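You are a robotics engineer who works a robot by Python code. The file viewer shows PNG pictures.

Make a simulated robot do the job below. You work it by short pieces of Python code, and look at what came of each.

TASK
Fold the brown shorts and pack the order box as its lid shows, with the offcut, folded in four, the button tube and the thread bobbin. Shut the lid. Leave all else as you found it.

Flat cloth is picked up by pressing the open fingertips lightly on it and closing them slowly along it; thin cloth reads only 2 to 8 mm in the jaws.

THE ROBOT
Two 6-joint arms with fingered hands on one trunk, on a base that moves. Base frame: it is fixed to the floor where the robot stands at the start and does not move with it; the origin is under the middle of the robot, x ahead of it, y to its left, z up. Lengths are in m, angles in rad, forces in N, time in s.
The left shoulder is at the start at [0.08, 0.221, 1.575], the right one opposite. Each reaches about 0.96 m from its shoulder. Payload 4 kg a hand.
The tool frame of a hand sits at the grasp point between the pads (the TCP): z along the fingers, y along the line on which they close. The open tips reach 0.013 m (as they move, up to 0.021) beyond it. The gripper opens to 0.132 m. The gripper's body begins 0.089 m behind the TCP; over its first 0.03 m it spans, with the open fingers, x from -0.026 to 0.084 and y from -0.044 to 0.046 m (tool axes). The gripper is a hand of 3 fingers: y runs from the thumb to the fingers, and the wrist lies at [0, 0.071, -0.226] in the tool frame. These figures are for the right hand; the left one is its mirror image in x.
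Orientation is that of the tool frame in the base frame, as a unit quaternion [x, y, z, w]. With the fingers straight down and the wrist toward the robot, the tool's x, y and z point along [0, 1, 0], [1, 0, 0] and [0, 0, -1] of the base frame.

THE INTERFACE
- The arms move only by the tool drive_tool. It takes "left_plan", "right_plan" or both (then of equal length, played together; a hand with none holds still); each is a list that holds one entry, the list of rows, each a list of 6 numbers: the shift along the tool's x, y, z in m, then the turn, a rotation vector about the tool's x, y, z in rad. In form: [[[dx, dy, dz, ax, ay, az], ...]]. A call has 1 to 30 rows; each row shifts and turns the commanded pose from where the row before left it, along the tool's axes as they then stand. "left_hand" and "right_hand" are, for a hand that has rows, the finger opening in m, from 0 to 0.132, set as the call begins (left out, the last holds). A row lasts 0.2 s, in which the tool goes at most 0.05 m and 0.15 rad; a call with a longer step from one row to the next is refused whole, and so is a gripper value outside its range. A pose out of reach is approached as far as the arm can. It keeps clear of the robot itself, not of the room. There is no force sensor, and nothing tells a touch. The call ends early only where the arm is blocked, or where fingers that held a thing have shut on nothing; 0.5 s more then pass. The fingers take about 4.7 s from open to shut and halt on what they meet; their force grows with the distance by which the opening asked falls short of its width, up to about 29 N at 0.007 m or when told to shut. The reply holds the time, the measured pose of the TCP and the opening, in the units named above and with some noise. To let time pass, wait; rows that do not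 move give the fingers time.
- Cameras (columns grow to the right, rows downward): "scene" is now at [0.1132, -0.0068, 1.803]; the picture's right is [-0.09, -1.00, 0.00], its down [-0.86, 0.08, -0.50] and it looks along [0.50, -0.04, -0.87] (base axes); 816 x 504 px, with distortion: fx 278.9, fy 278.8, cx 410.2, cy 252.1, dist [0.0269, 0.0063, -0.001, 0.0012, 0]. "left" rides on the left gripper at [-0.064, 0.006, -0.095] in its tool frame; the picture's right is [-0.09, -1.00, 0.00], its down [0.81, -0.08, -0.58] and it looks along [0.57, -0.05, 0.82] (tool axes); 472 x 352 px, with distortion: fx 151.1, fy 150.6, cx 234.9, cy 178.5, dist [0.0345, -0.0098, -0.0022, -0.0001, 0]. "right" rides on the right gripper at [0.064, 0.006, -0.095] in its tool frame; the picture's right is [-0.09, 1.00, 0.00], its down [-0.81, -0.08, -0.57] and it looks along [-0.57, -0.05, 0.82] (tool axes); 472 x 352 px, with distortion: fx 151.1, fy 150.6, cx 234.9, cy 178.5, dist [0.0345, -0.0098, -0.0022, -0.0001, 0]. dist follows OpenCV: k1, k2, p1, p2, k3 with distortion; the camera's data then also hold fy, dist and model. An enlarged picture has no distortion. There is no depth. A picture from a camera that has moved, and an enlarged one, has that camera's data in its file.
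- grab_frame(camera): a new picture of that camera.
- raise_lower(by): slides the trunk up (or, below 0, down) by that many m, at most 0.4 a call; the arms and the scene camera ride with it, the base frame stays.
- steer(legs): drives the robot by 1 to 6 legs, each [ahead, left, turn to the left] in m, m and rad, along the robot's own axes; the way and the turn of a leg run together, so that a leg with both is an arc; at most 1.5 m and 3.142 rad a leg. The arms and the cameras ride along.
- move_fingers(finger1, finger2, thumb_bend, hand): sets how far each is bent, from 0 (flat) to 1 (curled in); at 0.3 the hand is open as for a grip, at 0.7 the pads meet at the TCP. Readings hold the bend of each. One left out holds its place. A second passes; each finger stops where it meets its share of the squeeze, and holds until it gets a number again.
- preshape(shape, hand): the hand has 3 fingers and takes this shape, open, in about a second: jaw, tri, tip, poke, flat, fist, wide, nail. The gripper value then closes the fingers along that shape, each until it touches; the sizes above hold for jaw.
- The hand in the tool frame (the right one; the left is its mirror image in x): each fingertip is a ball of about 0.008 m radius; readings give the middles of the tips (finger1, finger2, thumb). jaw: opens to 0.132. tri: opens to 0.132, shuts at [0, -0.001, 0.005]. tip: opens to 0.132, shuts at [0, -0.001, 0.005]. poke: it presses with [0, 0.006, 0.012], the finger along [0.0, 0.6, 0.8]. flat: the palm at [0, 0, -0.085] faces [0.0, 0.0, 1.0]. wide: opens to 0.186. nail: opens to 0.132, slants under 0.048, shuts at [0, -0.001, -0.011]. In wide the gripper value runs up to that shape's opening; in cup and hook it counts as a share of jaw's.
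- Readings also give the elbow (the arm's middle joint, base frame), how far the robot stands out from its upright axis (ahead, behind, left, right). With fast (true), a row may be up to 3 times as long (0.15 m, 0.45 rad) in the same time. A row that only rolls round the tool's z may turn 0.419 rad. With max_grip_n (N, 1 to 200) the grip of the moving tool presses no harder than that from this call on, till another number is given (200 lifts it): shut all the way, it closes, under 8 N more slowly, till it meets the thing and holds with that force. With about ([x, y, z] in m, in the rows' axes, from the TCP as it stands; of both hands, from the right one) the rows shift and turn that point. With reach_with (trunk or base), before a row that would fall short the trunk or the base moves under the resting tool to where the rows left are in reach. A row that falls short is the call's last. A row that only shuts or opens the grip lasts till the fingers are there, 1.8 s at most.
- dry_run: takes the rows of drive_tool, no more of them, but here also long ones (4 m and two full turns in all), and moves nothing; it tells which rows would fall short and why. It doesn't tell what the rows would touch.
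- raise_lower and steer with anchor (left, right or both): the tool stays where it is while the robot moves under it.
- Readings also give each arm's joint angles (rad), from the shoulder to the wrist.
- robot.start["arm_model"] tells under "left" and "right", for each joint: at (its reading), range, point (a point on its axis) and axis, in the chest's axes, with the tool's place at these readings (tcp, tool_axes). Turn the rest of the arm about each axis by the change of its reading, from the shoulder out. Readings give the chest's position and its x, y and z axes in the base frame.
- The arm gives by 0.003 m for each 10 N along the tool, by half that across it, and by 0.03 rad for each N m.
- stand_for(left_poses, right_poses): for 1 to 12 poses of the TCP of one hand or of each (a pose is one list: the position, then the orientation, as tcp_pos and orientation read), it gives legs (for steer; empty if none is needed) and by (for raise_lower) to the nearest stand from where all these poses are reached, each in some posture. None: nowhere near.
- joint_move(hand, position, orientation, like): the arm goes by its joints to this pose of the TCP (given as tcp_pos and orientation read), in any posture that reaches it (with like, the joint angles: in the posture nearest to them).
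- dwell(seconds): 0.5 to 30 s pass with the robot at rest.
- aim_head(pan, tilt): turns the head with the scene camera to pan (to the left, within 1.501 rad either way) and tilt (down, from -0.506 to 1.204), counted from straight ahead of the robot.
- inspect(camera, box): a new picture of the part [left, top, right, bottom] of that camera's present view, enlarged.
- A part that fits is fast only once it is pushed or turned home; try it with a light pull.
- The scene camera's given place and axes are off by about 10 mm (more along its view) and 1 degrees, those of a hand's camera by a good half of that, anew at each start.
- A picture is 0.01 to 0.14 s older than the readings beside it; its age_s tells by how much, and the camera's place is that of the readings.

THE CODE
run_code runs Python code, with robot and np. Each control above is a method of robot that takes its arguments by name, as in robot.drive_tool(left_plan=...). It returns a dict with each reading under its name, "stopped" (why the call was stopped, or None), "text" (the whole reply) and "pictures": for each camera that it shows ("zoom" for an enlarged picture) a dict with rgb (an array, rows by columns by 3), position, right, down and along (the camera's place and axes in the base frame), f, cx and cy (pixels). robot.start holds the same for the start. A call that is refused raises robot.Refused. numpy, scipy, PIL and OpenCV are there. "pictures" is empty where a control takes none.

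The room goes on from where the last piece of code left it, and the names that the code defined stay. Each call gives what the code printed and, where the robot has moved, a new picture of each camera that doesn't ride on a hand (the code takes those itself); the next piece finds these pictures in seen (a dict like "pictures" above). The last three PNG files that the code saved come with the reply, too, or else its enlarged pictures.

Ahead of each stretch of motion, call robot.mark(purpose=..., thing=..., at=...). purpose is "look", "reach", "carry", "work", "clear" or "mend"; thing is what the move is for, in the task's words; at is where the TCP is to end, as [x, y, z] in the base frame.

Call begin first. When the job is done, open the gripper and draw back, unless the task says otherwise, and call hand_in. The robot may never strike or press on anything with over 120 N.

Request:
begin()

```text
The code runs in /workdir/runs/start0.
t: 0.0
left_tcp_pos: [0.5608, 0.3009, 0.9065]
left_orientation: [0.706, 0.708, 0.0, 0.0]
left_grip_width: 0.132
left_shape: jaw
left_bend: [0.3, 0.3, 0.3]
left_fingertips: [[-0.0122, 0.0731, 0.004], [0.0121, 0.0736, 0.0047], [0.0, -0.0757, 0.0038]]
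left_joint angles: [0.145, 0.613, 0.0, 0.599, -0.096, -1.899, -0.14]
left_elbow: [0.324, 0.256, 1.29]
right_tcp_pos: [0.5336, -0.2694, 0.9067]
right_orientation: [0.707, 0.707, -0.001, -0.001]
right_grip_width: 0.132
right_shape: jaw
right_bend: [0.3, 0.3, 0.3]
right_fingertips: [[0.0119, 0.0737, 0.0056], [-0.0119, 0.0739, 0.0047], [0.0001, -0.0741, 0.0047]]
right_joint angles: [0.093, 0.464, 0.0, 0.853, -0.066, -2.011, -0.099]
right_elbow: [0.281, -0.24, 1.257]
trunk travel left (down, up): [-0.828, 0.012]
robot x, y, heading: [-0.0016, -0.0032, 0.003]
stands out: [0.69, 0.29, 0.34, 0.31]
chest position: [0.005, 0.0001, 1.575]
chest axes: [[1.0, 0.0, -0.0032], [0.0, 1.0, -0.0001], [0.0032, 0.0001, 1.0]]
head pan, tilt: [-0.089, 1.044]
at 0 s; pictures: scene
```

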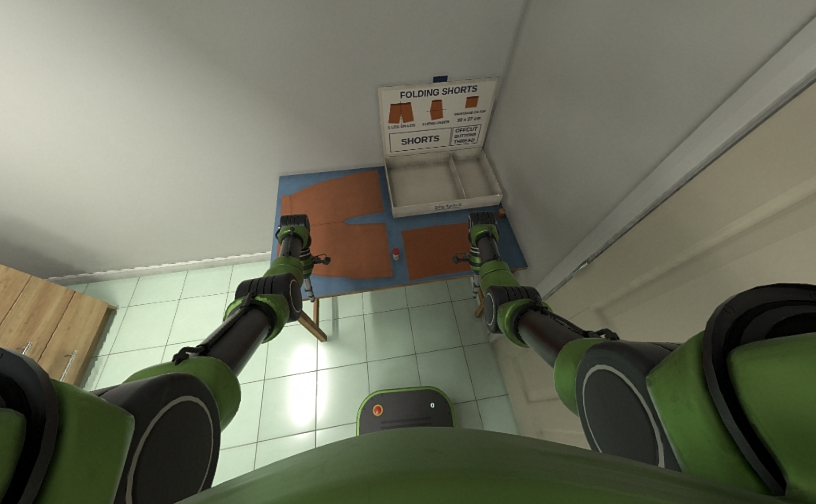

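```python
import numpy as np, cv2
from PIL import Image
print(robot.start.keys())
print(robot.start["arm_model"])
r=robot.inspect(camera="scene", box=[370,65,520,225])
z=r["pictures"]["zoom"]; print({k:v for k,v in z.items() if k!='rgb'}, z['rgb'].shape)
Image.fromarray(z['rgb']).save('z1.png')
r=robot.inspect(camera="scene", box=[260,140,420,310])
Image.fromarray(r["pictures"]["zoom"]['rgb']).save('z2.png')
r=robot.inspect(camera="scene", box=[380,180,540,310])
Image.fromarray(r["pictures"]["zoom"]['rgb']).save('z3.png')
```

```text
dict_keys(['stopped', 'text', 't', 'left_tcp_pos', 'left_orientation', 'left_grip_width', 'left_shape', 'left_bend', 'left_fingertips', 'left_joint angles', 'left_elbow', 'right_tcp_pos', 'right_orientation', 'right_grip_width', 'right_shape', 'right_bend', 'right_fingertips', 'right_joint angles', 'right_elbow', 'trunk travel left (down, up)', 'robot x, y, heading', 'stands out', 'chest position', 'chest axes', 'head pan, tilt', 'pictures', 'arm_model'])
{'left': {'at': [0.14504, 0.61296, 0.0, 0.59795, -0.09652, -1.89874, -0.13998], 'range': [[-1.8675, 1.8675], [-1.15192, 2.16421], [0.0, 0.0], [0.03491, 2.56563], [-2.86234, 2.86234], [-2.00713, 2.00713], [-3.00197, 3.00197]], 'point': [[0.0746, 0.2207, 0.104], [0.075, 0.2207, 0.0004], [0.1393, 0.2301, -0.0914], [0.3201, 0.2564, -0.2837], [0.4084, 0.2693, -0.3575], [0.6241, 0.3007, -0.4387], [0.5795, 0.3006, -0.4926]], 'axis': [[-0.0032, -0.0001, 1.0], [0.1445, -0.9895, 0.0004], [0.0, 0.0, 0.0], [0.1445, -0.9895, 0.0004], [-0.9273, -0.1353, 0.3491], [0.1106, -0.9898, -0.0899], [0.6374, 0.0012, 0.7706]], 'slides': [False, False, False, False, False, False, False], 'tcp': [0.555, 0.3007, -0.6648], 'tool_axes': [[-0.0031, 1.0, 0.001], [1.0, 0.0031, 0.0071], [0.0071, 0.001, -1.0]]}, 'right': {'at':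 [0.0932, 0.46373, 0.0, 0.85364, -0.0658, -2.01044, -0.09983], 'range': [[-1.8675, 1.8675], [-1.15192, 2.16421], [0.0, 0.0], [0.03491, 2.56563], [-2.86234, 2.86234], [-2.00713, 2.00713], [-3.00197, 3.00197]], 'point': [[0.0746, -0.221, 0.104], [0.075, -0.221, 0.0004], [0.1254, -0.2256, -0.1001], [0.2768, -0.2397, -0.3174], [0.373, -0.2487, -0.3813], [0.5973, -0.2696, -0.4389], [0.5526, -0.2696, -0.4928]], 'axis': [[0.0032, 0.0001, -1.0], [-0.093, -0.9957, -0.0004], [0.0, 0.0, 0.0], [-0.093, -0.9957, -0.0004], [0.9647, -0.09, -0.2477], [-0.0766, -0.9951, 0.0633], [-0.6387, 0.0002, -0.7694]], 'slides': [False, False, False, False, False, False, False], 'tcp': [0.5278, -0.2695, -0.6649], 'tool_axes': [[-0.0001, 1.0, 0.0004], [1.0, 0.0001, 0.0053], [0.0053, 0.0004, -1.0]]}}
{'position': array([ 0.1132, -0.0068,  1.803 ]), 'right': array([-8.92e-02, -9.96e-01,  4.00e-04]), 'down': array([-0.8628,  0.0771, -0.4996]), 'along': array([ 0.4975, -0.0449, -0.8663]), 'f': 892.3, 'cx': 297.6, 'cy': 589.7, 'age_s': 0.02} (504, 816, 3)
at 0 s; pictures: z1.png, z2.png, z3.png
```

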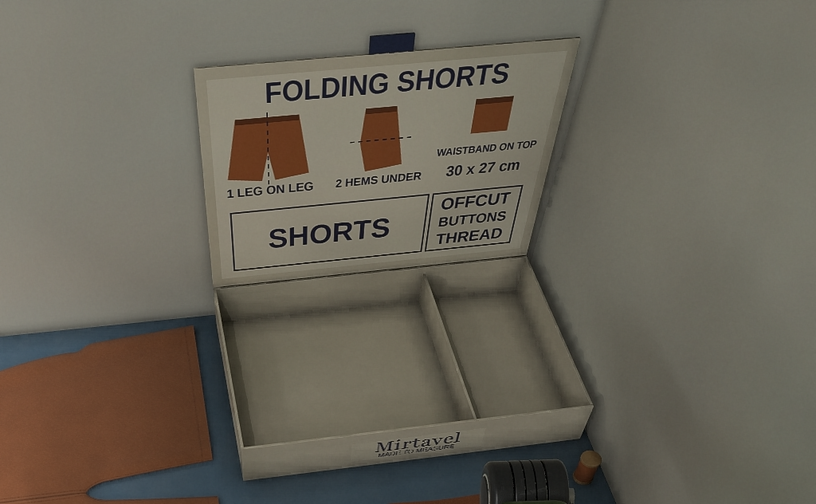

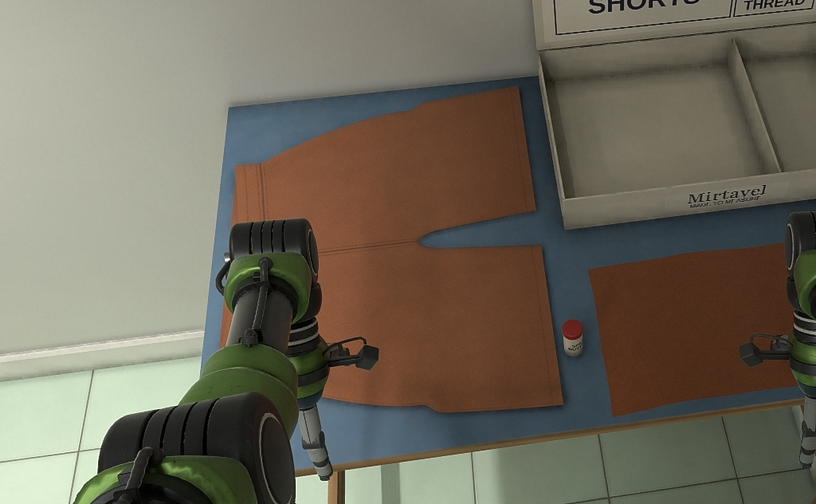

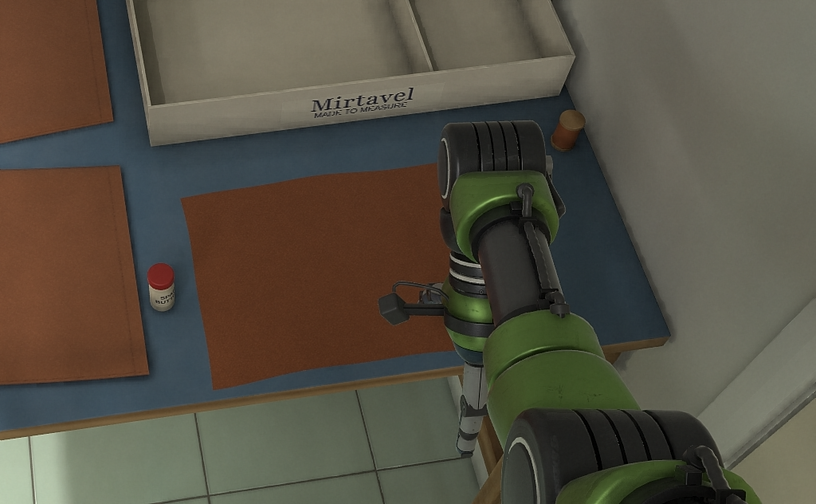

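```python
r=robot.inspect(camera="scene", box=[380,78,500,152])
Image.fromarray(r["pictures"]["zoom"]['rgb']).save('z1.png')
P={}
for c in ['left','right']:
    r=robot.grab_frame(camera=c); p=r['pictures'][c]; P[c]=p
    print({k:v for k,v in p.items() if k!='rgb'})
    Image.fromarray(p['rgb']).resize((1416,1056),Image.LANCZOS).save(c+'.png')
print({k:v for k,v in robot.start['pictures']['scene'].items() if k!='rgb'})
```

```text
{'position': array([0.5672, 0.2374, 1.0014]), 'right': array([-9.952e-01, -9.770e-02, -8.000e-04]), 'down': array([-0.0803,  0.8133,  0.5762]), 'along': array([-0.0556,  0.5736, -0.8173]), 'f': 151.1, 'cx': 234.9, 'cy': 178.5, 'fy': 150.6, 'dist': array([ 0.0345, -0.0098, -0.0022, -0.0001,  0.    ]), 'model': 'radial', 'age_s': 0.043}
{'position': array([ 0.5393, -0.2052,  1.0017]), 'right': array([ 0.9959, -0.0903, -0.001 ]), 'down': array([-0.0733, -0.8153,  0.5744]), 'along': array([-0.0528, -0.5721, -0.8185]), 'f': 151.1, 'cx': 234.9, 'cy': 178.5, 'fy': 150.6, 'dist': array([ 0.0345, -0.0098, -0.0022, -0.0001,  0.    ]), 'model': 'radial', 'age_s': 0.054}
{'position': array([ 0.1132, -0.0068,  1.803 ]), 'right': array([-8.92e-02, -9.96e-01,  4.00e-04]), 'down': array([-0.8628,  0.0771, -0.4996]), 'along': array([ 0.4975, -0.0449, -0.8663]), 'f': 278.9, 'cx': 410.2, 'cy': 252.1, 'fy': 278.8, 'dist': array([ 0.0269,  0.0063, -0.001 ,  0.0012,  0.    ]), 'model': 'radial', 'age_s': 0.02}
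at 0 s; pictures: z1.png, left.png, right.png
```

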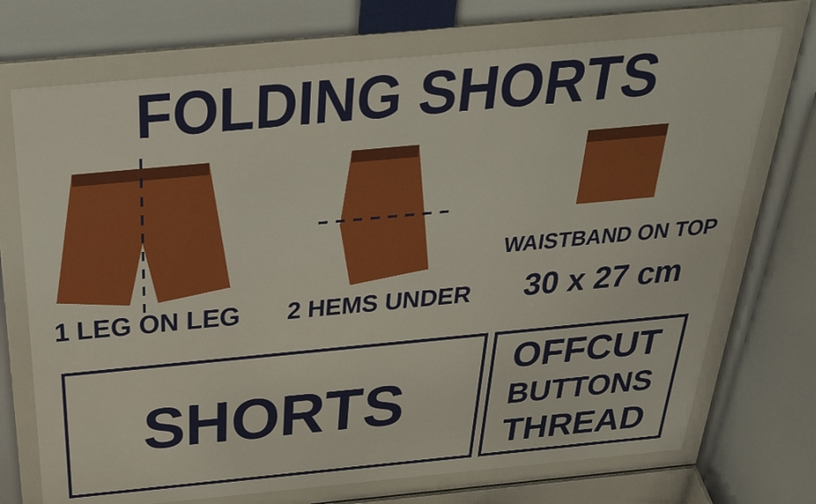

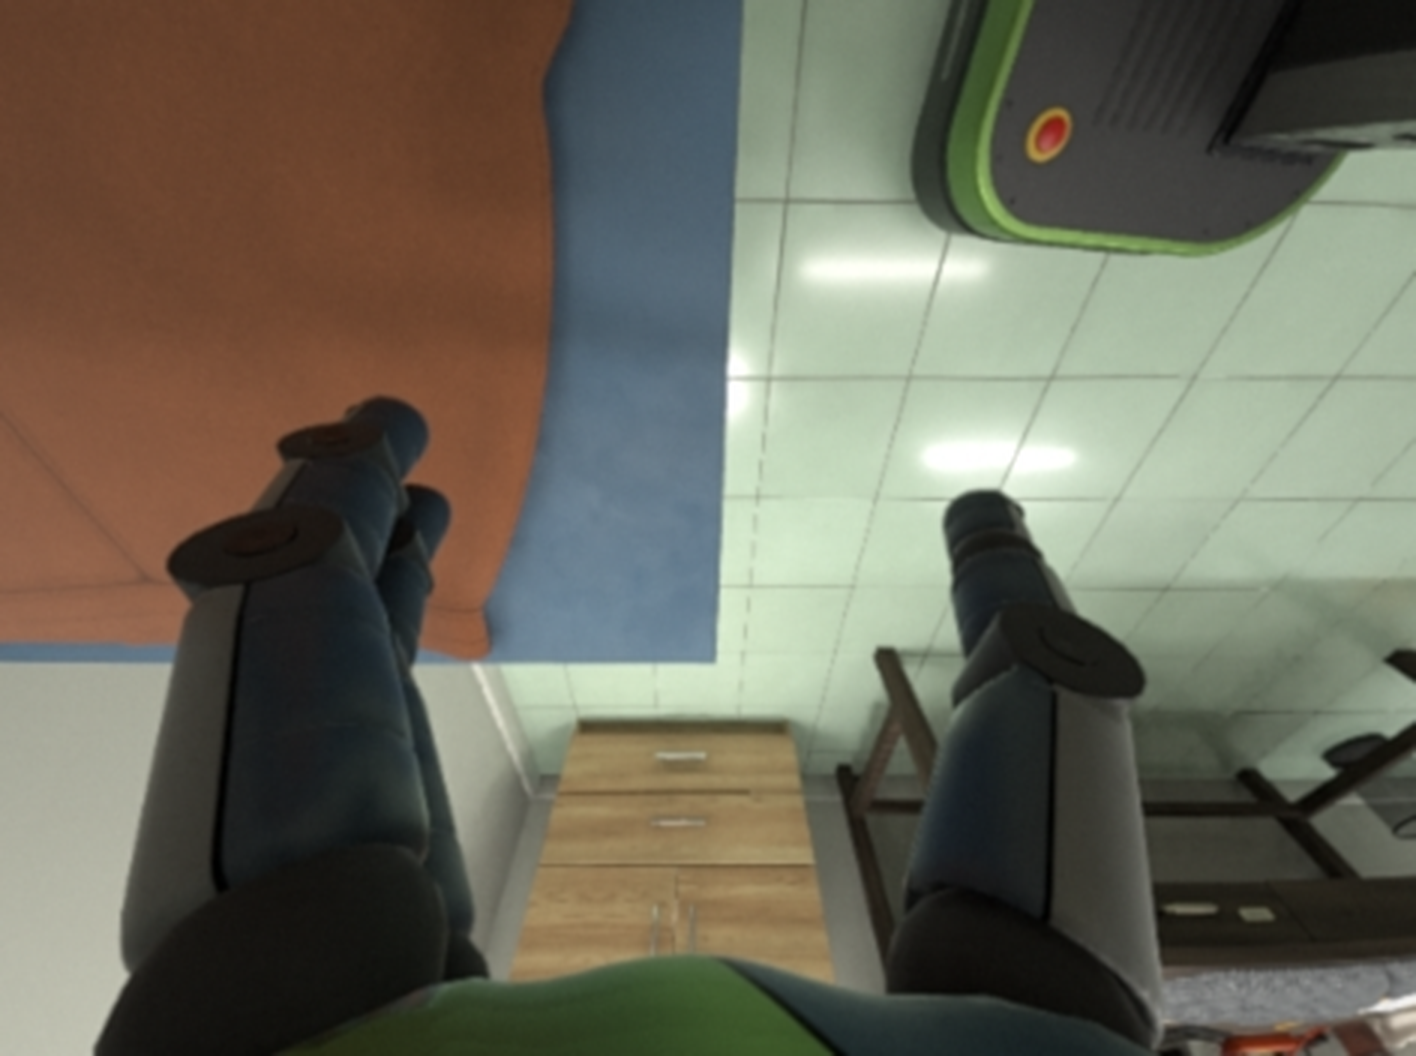

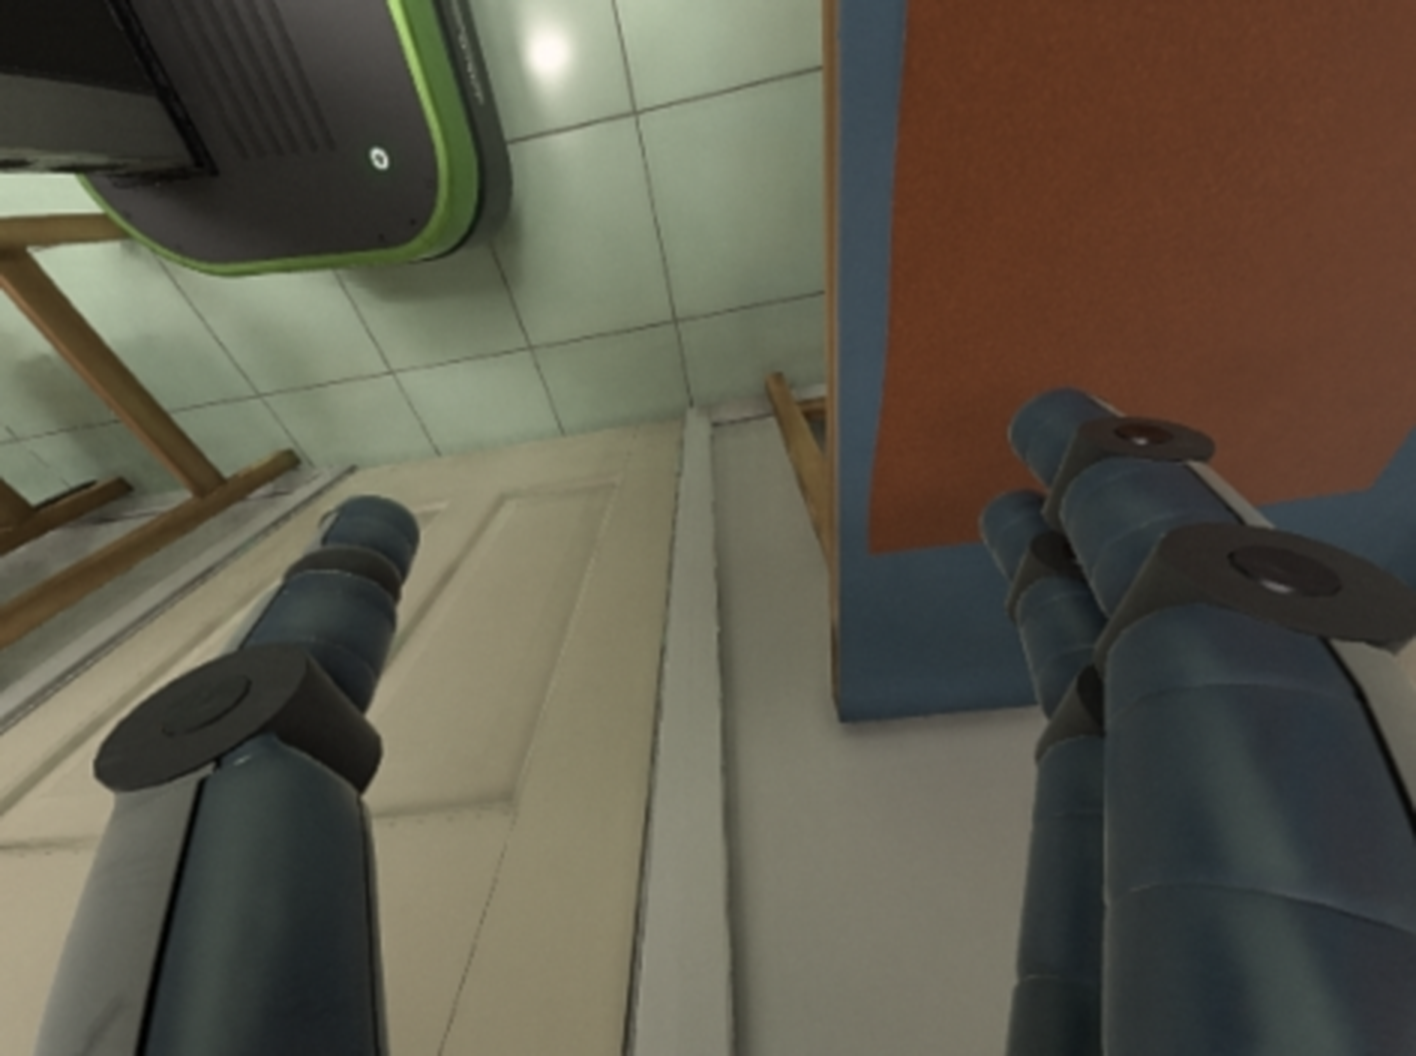

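```python
from scipy.spatial.transform import Rotation as Rot
def ray(p,u,v):
    if 'dist' in p and p.get('dist') is not None:
        K=np.array([[p['f'],0,p['cx']],[0,p.get('fy',p['f']),p['cy']],[0,0,1]])
        x,y=cv2.undistortPoints(np.array([[[u,v]]],float),K,np.array(p['dist'],float))[0,0]
    else:
        x=(u-p['cx'])/p['f']; y=(v-p['cy'])/p['f']
    d=x*np.array(p['right'])+y*np.array(p['down'])+np.array(p['along'])
    return np.array(p['position']),d/np.linalg.norm(d)
def onz(p,u,v,z):
    o,d=ray(p,u,v); return o+d*(z-o[2])/d[2]
def tri(*obs):
    A=np.zeros((3,3));b=np.zeros(3);rs=[]
    for p,u,v in obs:
        o,d=ray(p,u,v);M=np.eye(3)-np.outer(d,d);A+=M;b+=M@o;rs.append((o,M))
    X=np.linalg.solve(A,b)
    return X,[float(np.linalg.norm(M@(X-o))) for o,M in rs]
def proj(p,X):
    X=np.atleast_2d(X)-np.array(p['position'])
    x=X@np.array(p['right']);y=X@np.array(p['down']);z=X@np.array(p['along'])
    zz=np.where(z>1e-3,z,np.nan)
    x=x/zz;y=y/zz
    if p.get('dist') is not None:
        k1,k2,p1,p2,k3=p['dist'];r2=x*x+y*y
        rad=1+k1*r2+k2*r2*r2+k3*r2**3
        x,y=np.where(r2<5,x*rad+2*p1*x*y+p2*(r2+2*x*x),np.nan),y*rad+p1*(r2+2*y*y)+2*p2*x*y
    return np.stack([x*p['f']+p['cx'],y*p.get('fy',p['f'])+p['cy']],-1)
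def zoom(cam,box,name=None):
    z=robot.inspect(camera=cam,box=[int(b) for b in box])['pictures']['zoom']
    if name: Image.fromarray(z['rgb']).save(name)
    return z
def ortho(p,z,xr=(0.45,1.3),yr=(-0.7,0.7),s=1000,name=None,grid=True,gain=1.0):
    xs=np.arange(xr[1],xr[0],-1/s);ys=np.arange(yr[1],yr[0],-1/s)
    YY,XX=np.meshgrid(ys,xs)
    uv=proj(p,np.stack([XX.ravel(),YY.ravel(),np.full(XX.size,z)],-1))
    uv=np.nan_to_num(uv,nan=-100).astype(np.float32)
    im=cv2.remap(p['rgb'],uv[:,0].reshape(XX.shape),uv[:,1].reshape(XX.shape),cv2.INTER_CUBIC)
    im=np.clip(im.astype(float)*gain,0,255).astype(np.uint8)
    if grid:
        ov=im.copy()
        for x in np.arange(np.ceil(xr[0]*20)/20,xr[1],0.05):
            r=int(round((xr[1]-x)*s));cv2.line(ov,(0,r),(im.shape[1],r),(255,255,255),1)
            cv2.putText(im,'%.2f'%x,(2,r-2),0,0.4,(255,255,0),1);cv2.putText(ov,'%.2f'%x,(2,r-2),0,0.4,(255,255,0),1)
        for y in np.arange(np.ceil(yr[0]*20)/20,yr[1],0.05):
            c=int(round((yr[1]-y)*s));cv2.line(ov,(c,0),(c,im.shape[0]),(255,255,255),1)
            cv2.putText(im,'%.2f'%y,(c+2,12),0,0.4,(255,255,0),1);cv2.putText(ov,'%.2f'%y,(c+2,12),0,0.4,(255,255,0),1)
        im=cv2.addWeighted(im,0.75,ov,0.25,0)
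    if name: Image.fromarray(im).save(name)
    return im
Z1=zoom('scene',[370,65,520,225]);Z2=zoom('scene',[260,140,420,310]);Z3=zoom('scene',[380,180,540,310])
print(tri((Z3,669,338),(P['right'],842/3-.33,721/3-.33)))
S0=zoom('scene',[262,130,542,315],'z1.png')
```

```text
(array([ 0.60025132, -0.5308155 ,  0.78861987]), [0.016425011904578547, 0.01642501190457832])
at 0 s; pictures: z1.png
```

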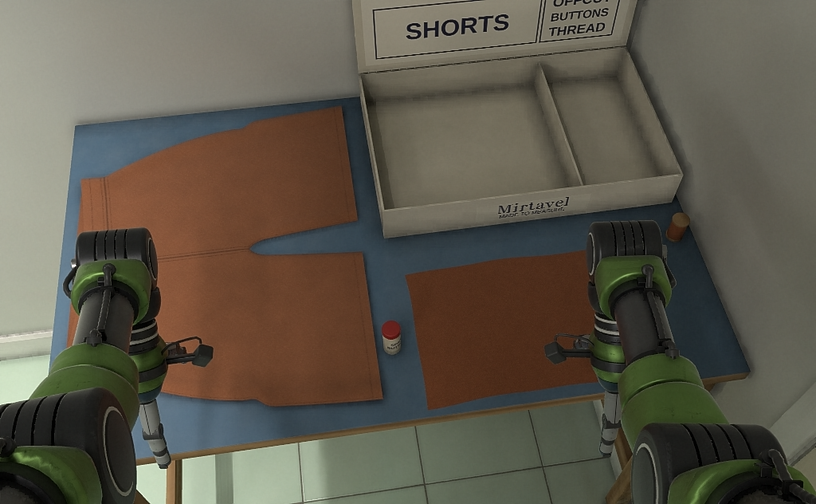

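```python
st=robot.start
def tips(st,h):
    R=Rot.from_quat(st[h+'_orientation']).as_matrix()
    return np.array(st[h+'_tcp_pos'])+np.array(st[h+'_fingertips'])@R.T
print(tips(st,'left'),tips(st,'right'))
ZL=zoom('scene',[295,275,335,315]);ZR=zoom('scene',[455,268,495,308])
for Z,h,n in [(ZL,'left','a.png'),(ZR,'right','b.png')]:
    uv=proj(Z,tips(st,h));print(uv)
    im=np.clip(Z['rgb']*1.5,0,255).astype(np.uint8)
    for u,v in uv: cv2.circle(im,(int(u),int(v)),3,(255,0,0),-1)
    Image.fromarray(im).save(n)
print(proj(P['left'],tips(st,'left'))*3+1,proj(P['right'],tips(st,'right'))*3+1)
ortho(S0,0.76,name='c.png',gain=1.4);
```

```text
[[0.63393422 0.28890684 0.9025    ]
 [0.63436548 0.31320815 0.9018    ]
 [0.4851003  0.30068586 0.9027    ]] [[ 0.60728386 -0.2575      0.90089154]
 [ 0.60748641 -0.2813      0.90179097]
 [ 0.459487   -0.2693      0.90220964]]
[[ 435.42433671 -207.76367949]
 [ 352.06929259 -201.40082443]
 [ 349.26266183  275.86335452]]
[[ 288.69897838 -183.05227512]
 [ 368.5404305  -191.37458509]
 [ 432.92720912  277.10780346]]
[[397.7175978  448.04630866]
 [424.91871696 531.87104558]
 [990.96917085 540.59866787]] [[1012.25606629  450.72187086]
 [ 987.77697304  534.84156618]
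 [ 429.8567509   539.74006142]]
at 0 s; pictures: a.png, b.png, c.png
```

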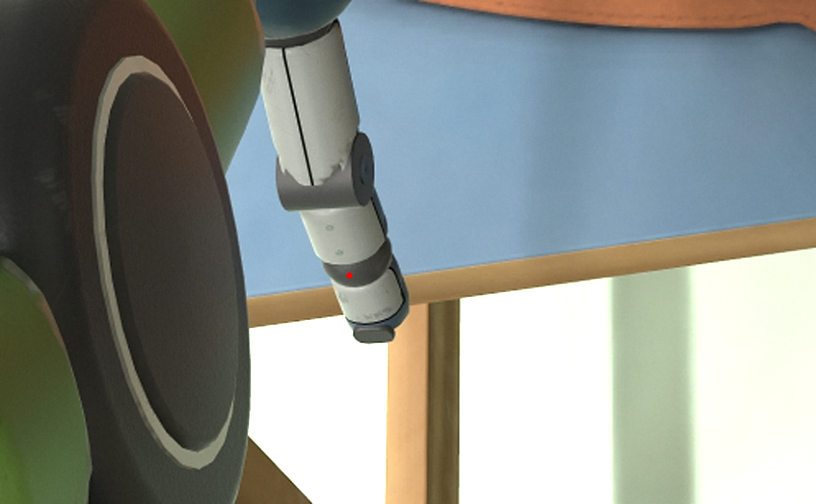

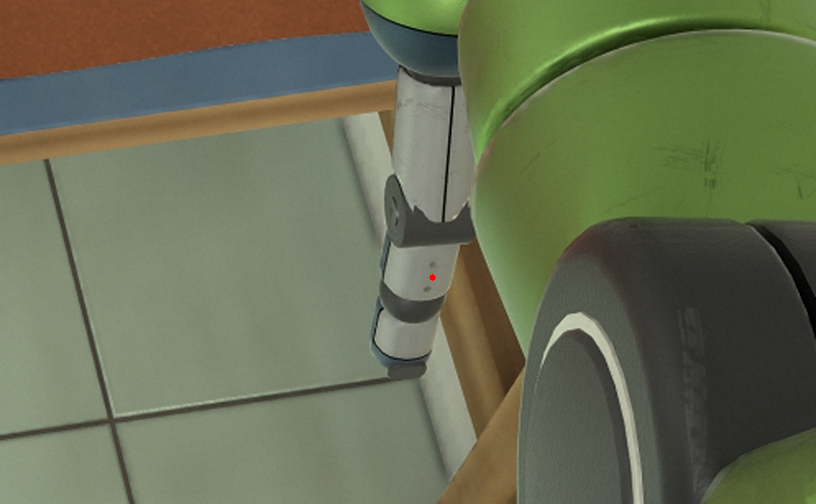

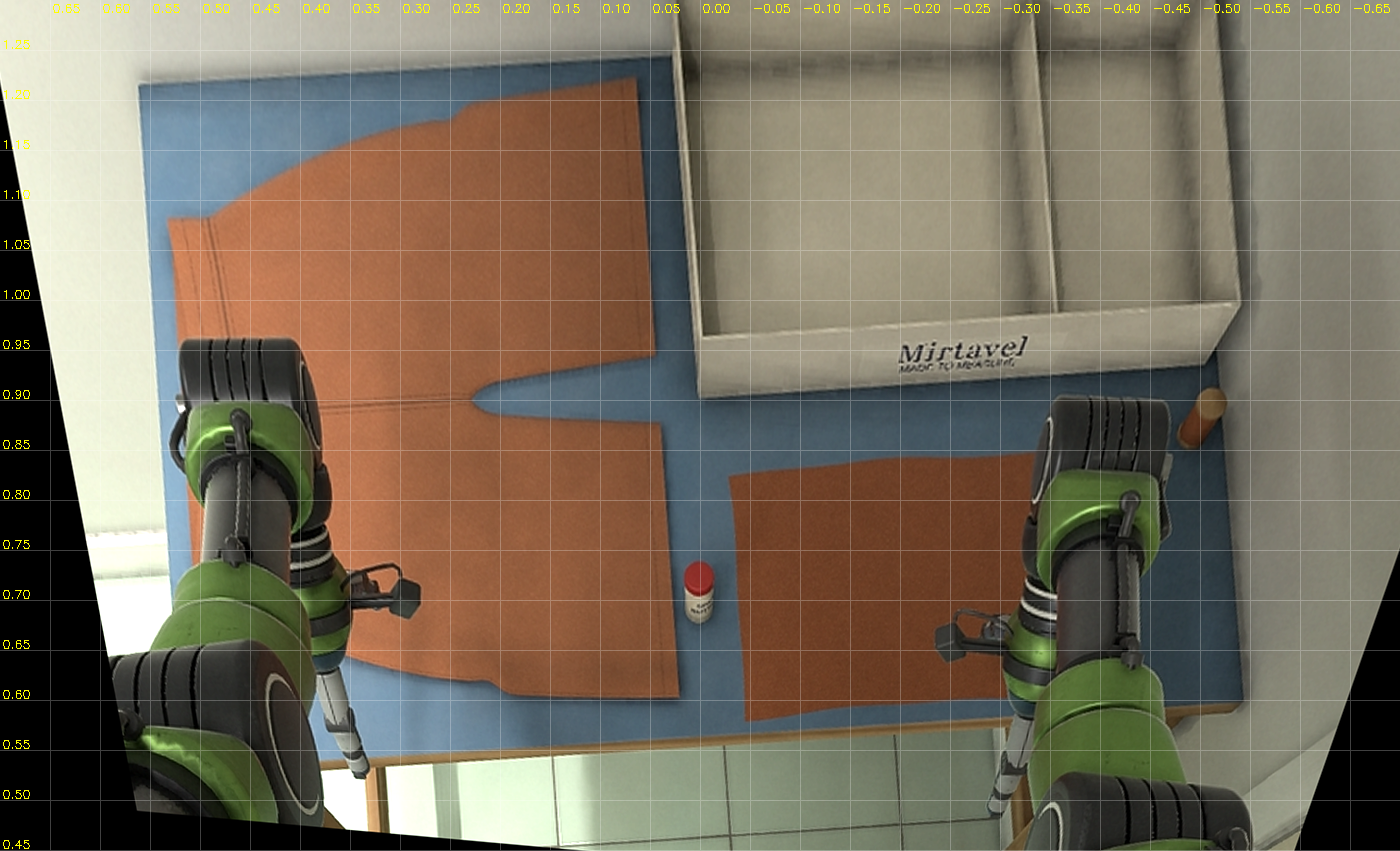

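```python
SF=zoom('scene',[100,260,520,470])
ortho(SF,0,xr=(0.1,1.4),yr=(-0.7,1.6),s=600,name='a.png',grid=False)
ortho(P['left'],0,xr=(-0.6,0.7),yr=(-0.7,1.6),s=600,name='b.png',grid=False)
ortho(P['right'],0,xr=(-0.3,1.0),yr=(-0.7,1.6),s=600,name='c.png',grid=False);
```

```text
at 0 s; pictures: a.png, b.png, c.png
```

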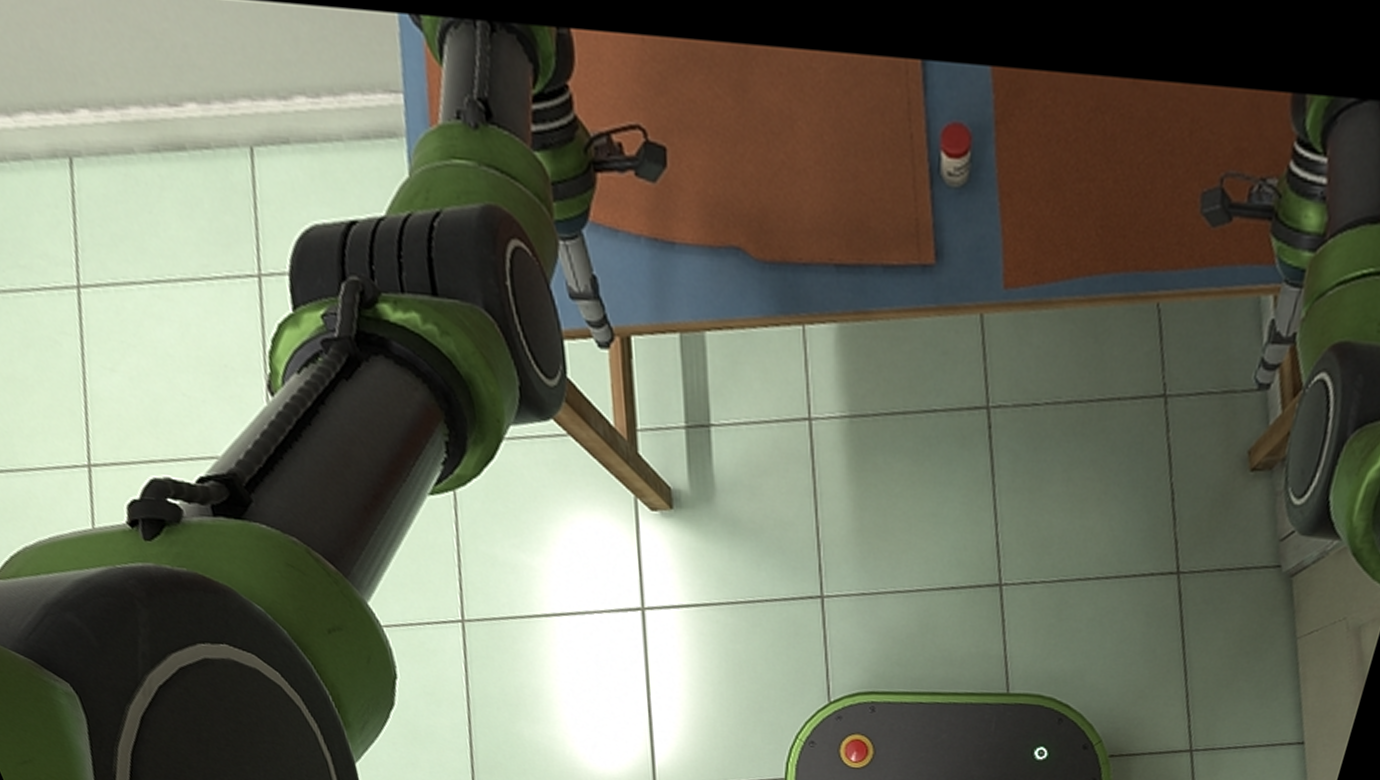

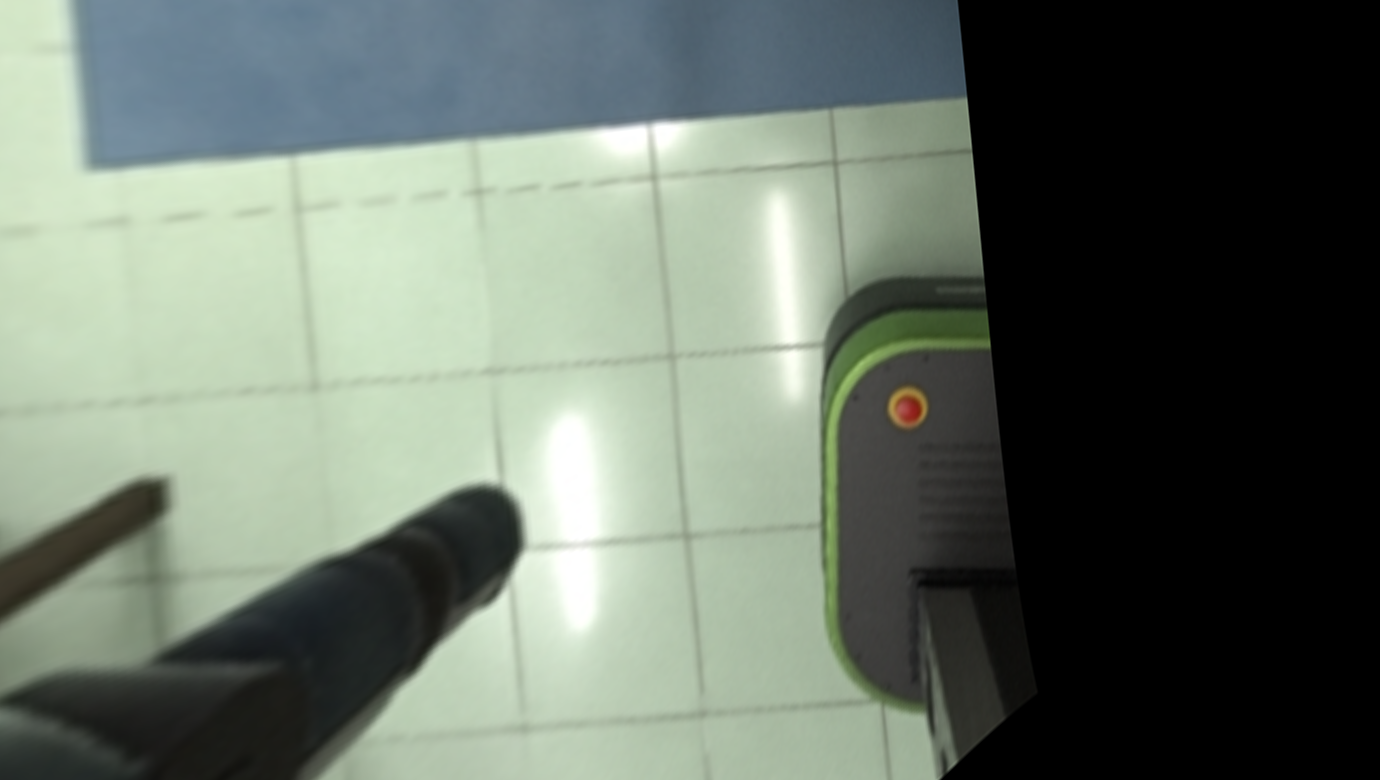

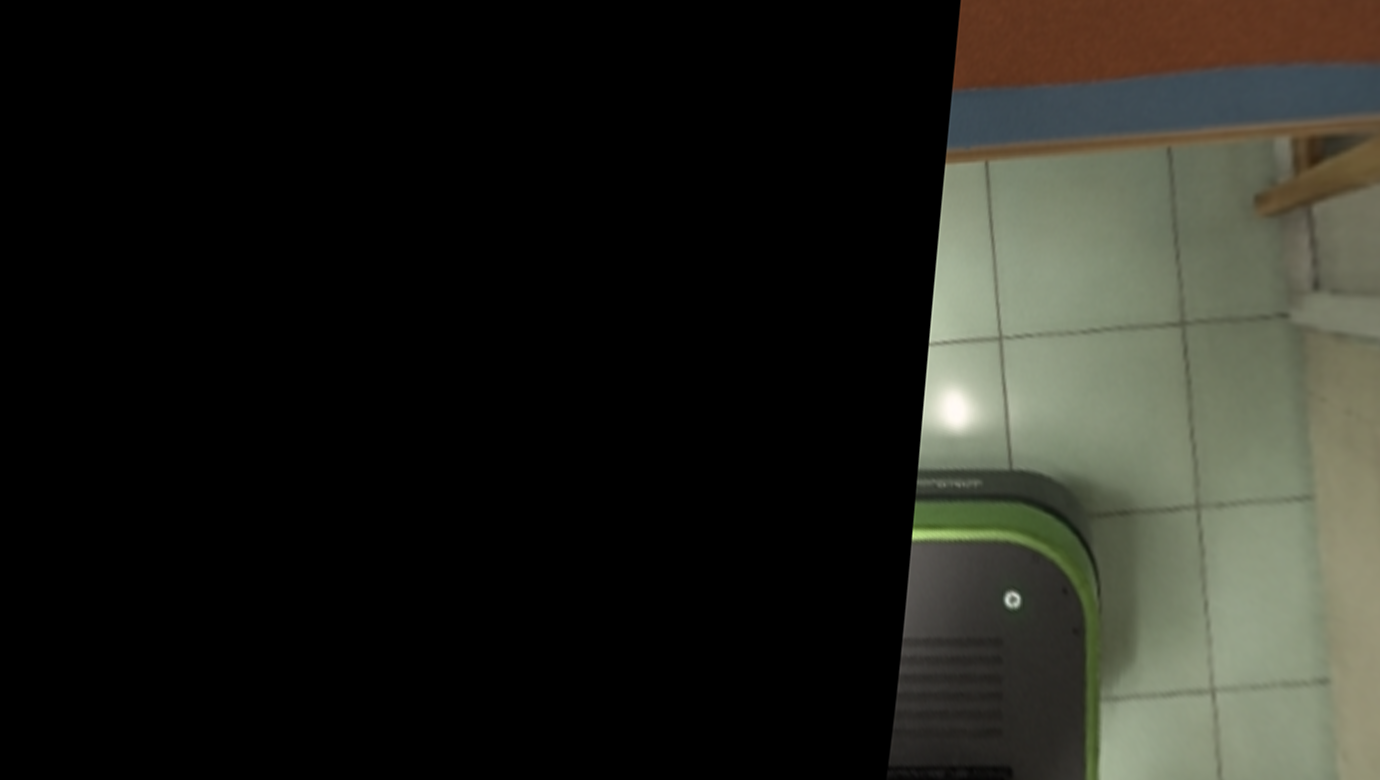

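```python
HZ={}
for h,n in [('left','a.png'),('right','b.png')]:
    Z=zoom(h,[80,110,390,220]);HZ[h]=Z
    T=tips(st,h);uv=proj(Z,T)
    im=np.clip(Z['rgb']*1.6,0,255).astype(np.uint8)
    im=cv2.resize(im,None,fx=3,fy=3,interpolation=cv2.INTER_CUBIC)
    for t in T:
        o=np.array(Z['position']);d=t-o;L=np.linalg.norm(d);d/=L
        a=np.cross(d,[0,0,1]);a/=np.linalg.norm(a);b=np.cross(d,a)
        c=proj(Z,[t+0.008*(a*np.cos(q)+b*np.sin(q)) for q in np.linspace(0,6.28,40)])*3+1
        cv2.polylines(im,[c.astype(np.int32)],True,(255,0,0),1)
    print(Z['rgb'].shape,uv*3+1,Z['f'])
    Image.fromarray(im).save(n)
```

```text
(351, 472, 3) [[ 234.99577012  453.10404199]
 [ 275.21069923  582.11568447]
 [1147.96281415  595.63556627]] 235.7
(351, 472, 3) [[1179.28315809  457.16245066]
 [1143.11542984  586.71612028]
 [ 282.64403169  594.27129752]] 235.7
at 0 s; pictures: a.png, b.png
```

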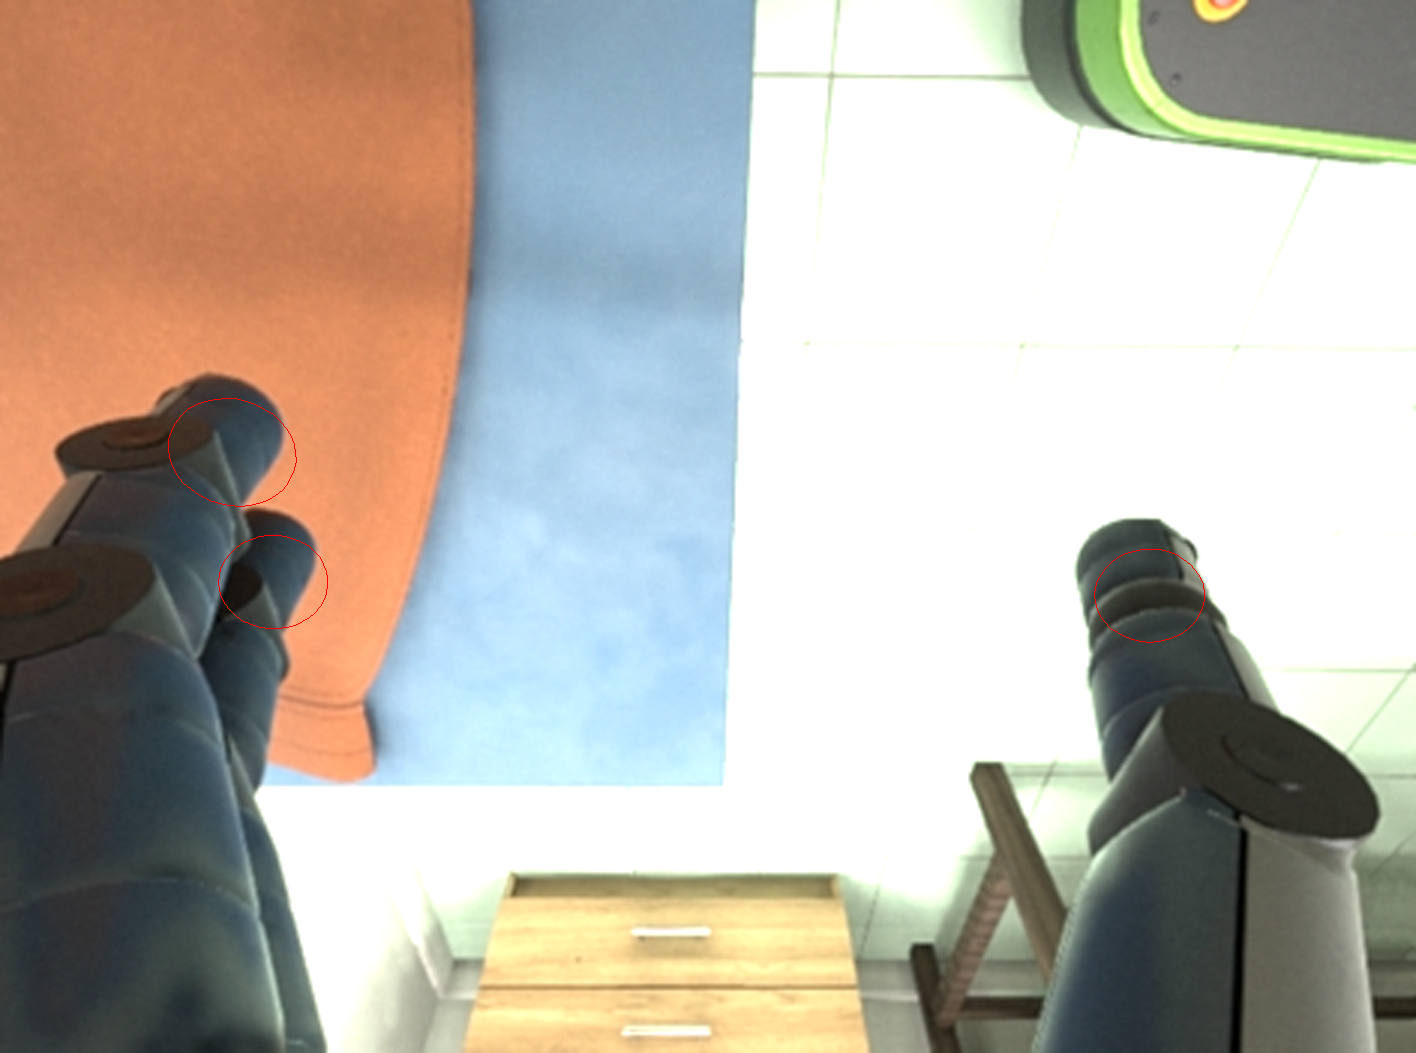

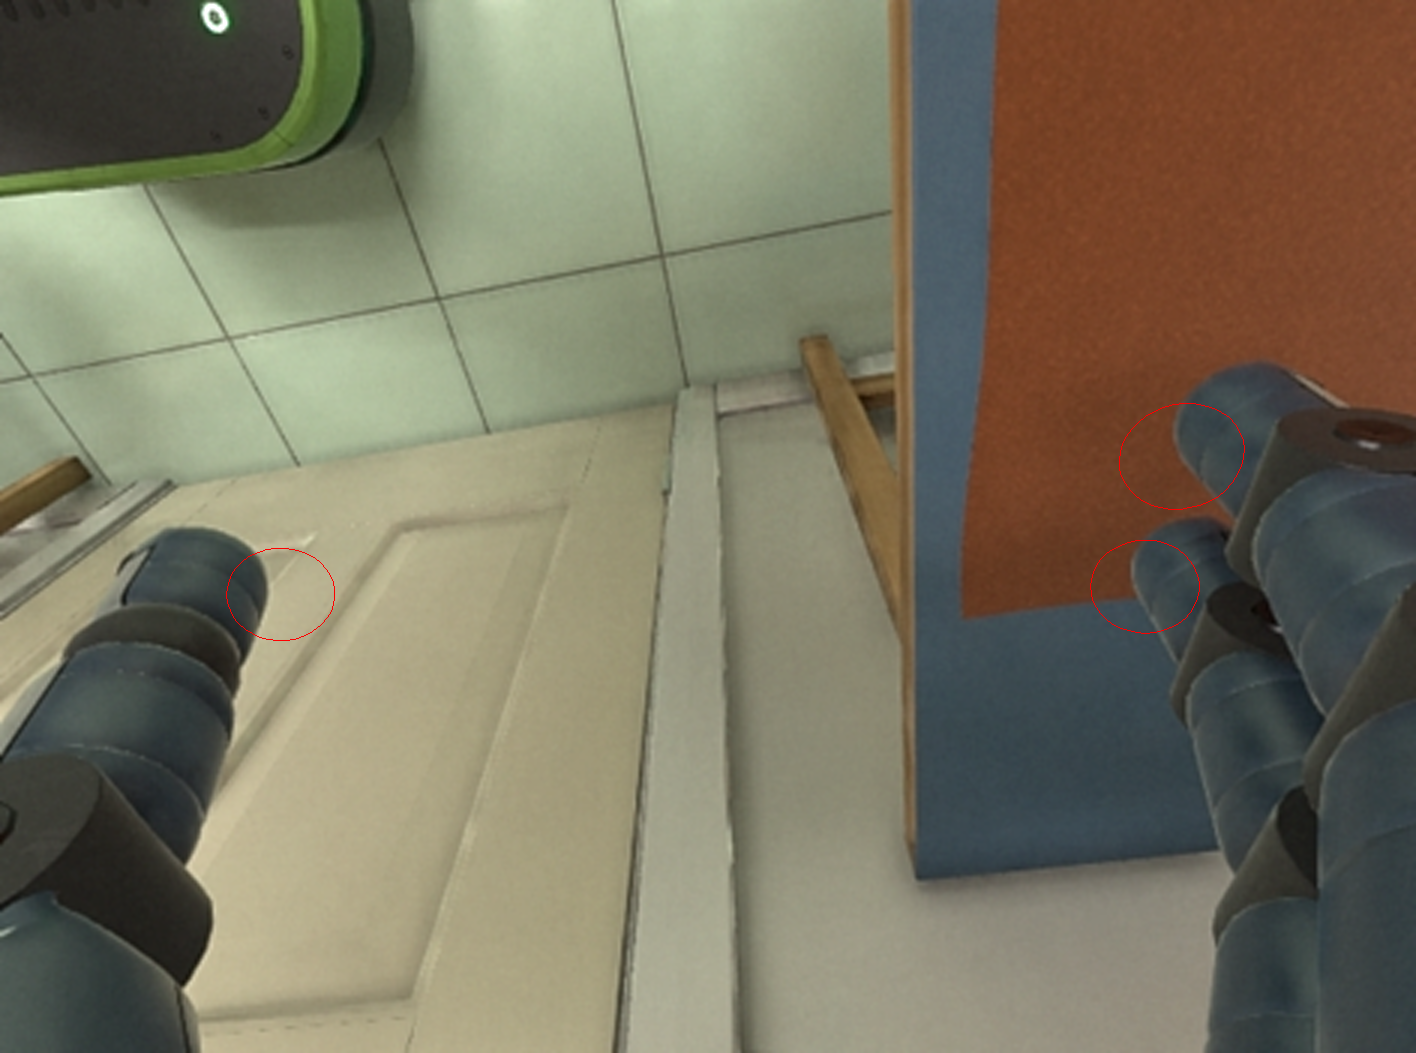

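```python
from scipy.optimize import least_squares
def corr(p,c):
    B=np.stack([p['right'],p['down'],p['along']],1).astype(float)
    q=dict(p);B2=B@Rot.from_rotvec(c[3:6]).as_matrix()
    q['position']=np.array(p['position'])+B@c[:3];q['right'],q['down'],q['along']=B2.T
    return q
obs=[] # (cam, pic, uv, kind, data, sigma_px)
def addgrid(cam,p,x1,pts):
    for (i,j),(c,r) in pts.items():
        uv=proj(p,[x1-r/600,1.6-c/600,0])[0];obs.append((cam,p,uv,'grid',(i,j),0.7))
addgrid('scene',SF,1.4,{(0,0):(822,597),(0,-1):(1000,585),(0,-2):(1178,573),(0,1):(643,609),(0,2):(464,621),(1,0):(810,419),(1,-1):(988,408),(1,-2):(1166,396),(-1,-2):(1191,751),(2,4):(79,286),(1,4):(90,465),(2,3):(260,275)})
addgrid('left',P['left'],0.7,{(0,0):(836,162),(0,1):(656,176),(0,2):(480,191),(0,3):(299,209),(-1,1):(672,356),(-1,2):(495,371),(-1,3):(315,387),(-2,1):(688,535),(-3,1):(704,714),(-3,0):(883,702)})
addgrid('right',P['right'],1.0,{(0,-1):(1001,338),(0,-2):(1183,323),(-1,-2):(1197,506),(-2,-2):(1213,690)})
for h,o in [('left',[(220,428),(261,557),(1132,566)]),('right',[(1247,421),(1190,568),(203,580)])]:
    for t,uv in zip(tips(st,h),o): obs.append((h,HZ[h],(np.array(uv)-1)/3,'pt',t,2.5))
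obs.append(('scene',ZL,np.array([378,308.]),'pt',tips(st,'left')[2],6))
obs.append(('scene',ZR,np.array([402,343.]),'pt',tips(st,'right')[2],6))
free={'btn':[0.15,0.15,0.3],'led':[0.15,-0.15,0.3],'cr':[0.6,-0.53,0.78]}
def fo(cam,p,x1,c,r,n): obs.append((cam,p,proj(p,[x1-r/600,1.6-c/600,0])[0],'free',n,0.7))
fo('scene',SF,1.4,856,750,'btn');fo('left',P['left'],0.7,908,408,'btn')
fo('scene',SF,1.4,1041,753,'led');fo('right',P['right'],1.0,1012,600,'led')
obs.append(('scene',Z3,np.array([669,336.]),'free','cr',1.5));obs.append(('right',HZ['right'],(np.array([918,879.])-1)/3,'free','cr',0.7))
def solve(obs,free):
    names=list(free)
    def un(x):
        return {'scene':x[0:6],'left':x[6:12],'right':x[12:18]},x[18:22],{n:x[22+3*i:25+3*i] for i,n in enumerate(names)}
    def res(x):
        C,g,F=un(x);r=[]
        for cam,p,uv,k,d,s in obs:
            if k=='grid':
                a=g[2];X=[g[0]+g[3]*(d[0]*np.cos(a)-d[1]*np.sin(a)),g[1]+g[3]*(d[0]*np.sin(a)+d[1]*np.cos(a)),0]
            elif k=='pt':X=d
            else:X=F[d]
            r+=list((proj(corr(p,C[cam]),X)[0]-uv)/s)
        r+=list(C['scene']/[.01,.01,.025,.017,.017,.017])
        for h in['left','right']: r+=list(C[h]/[.005,.005,.012,.01,.01,.01])
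        return np.array(r)
    x0=np.concatenate([np.zeros(18),[0.405,0.23,0.066,0.3]]+[free[n] for n in names])
    s=least_squares(res,x0,x_scale=0.01)
    cov=np.linalg.inv(s.jac.T@s.jac)
    return un(s.x),un(np.sqrt(np.diag(cov))),s.fun
(CAL,g,F),sd,rr=solve(obs,free)
np.set_printoptions(precision=4,suppress=True,linewidth=160)
print(CAL,g,F);print(sd);print(rr.round(1))
```

```text
{'scene': array([-0.0049, -0.0058, -0.0295,  0.0131,  0.0041, -0.0163]), 'left': array([ 0.0023,  0.0032, -0.0005, -0.0111,  0.0013,  0.0073]), 'right': array([ 0.0014,  0.002 ,  0.0159, -0.0022,  0.0054,  0.0016])} [0.42   0.2194 0.0808 0.3029] {'btn': array([0.153 , 0.1366, 0.2601]), 'led': array([ 0.1521, -0.1326,  0.2609]), 'cr': array([ 0.6182, -0.5538,  0.7804])}
({'scene': array([0.0032, 0.0038, 0.0038, 0.0034, 0.0029, 0.0027]), 'left': array([0.001 , 0.0009, 0.0012, 0.0034, 0.0033, 0.0034]), 'right': array([0.001 , 0.0008, 0.0009, 0.0033, 0.0046, 0.0041])}, array([0.0032, 0.0028, 0.0032, 0.0007]), {'btn': array([0.0029, 0.0024, 0.0052]), 'led': array([0.0029, 0.0024, 0.0057]), 'cr': array([0.0022, 0.0043, 0.0034])})
[ 0.2 -0.2  0.4 -0.   0.1  0.2  0.1 -0.2 -0.6 -0.2  0.2  0.   0.2 -0.2 -0.3  0.2 -0.2 -0.2  0.1  0.3 -0.   0.2  0.2  0.1  0.2 -0.2  0.6 -0.1  0.4  0.7 -0.3
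 -0.2  0.4 -0.   0.   0.4 -0.2 -0.3  0.3  0.1 -0.   0.2 -0.5  0.1  0.3 -0.5  0.2  0.3  0.   0.6 -0.2  0.1 -0.2 -0.1  0.2  0.2 -0.  -0.  -0.5 -0.4  0.5  0.4
  0.2  0.2 -0.3  0.   0.2  0.1 -0.3  0.1 -0.1 -0.4  0.   0.   0.  -0.   0.  -0.2 -0.1 -0.  -0.5 -0.6 -1.2  0.8  0.2 -1.   0.5  0.6 -0.  -1.1  0.1  0.7  0.3
  0.4  1.3 -0.2  0.5  0.2]
at 0 s; pictures: none, as the robot has not moved
```

```python
def C(p,cam='scene'): return corr(p,CAL[cam])
TZ=0.780
ortho(C(S0),TZ,xr=(0.5,1.35),name='a.png',gain=1.4)
a=ortho(C(P['left'],'left'),TZ,xr=(0.5,1.35),yr=(0,0.7),gain=1.4)
b=ortho(C(P['right'],'right'),TZ,xr=(0.5,1.35),yr=(-0.7,0),gain=1.4)
Image.fromarray(np.hstack([a,b])).save('b.png')
```

```text
at 0 s; pictures: a.png, b.png
```

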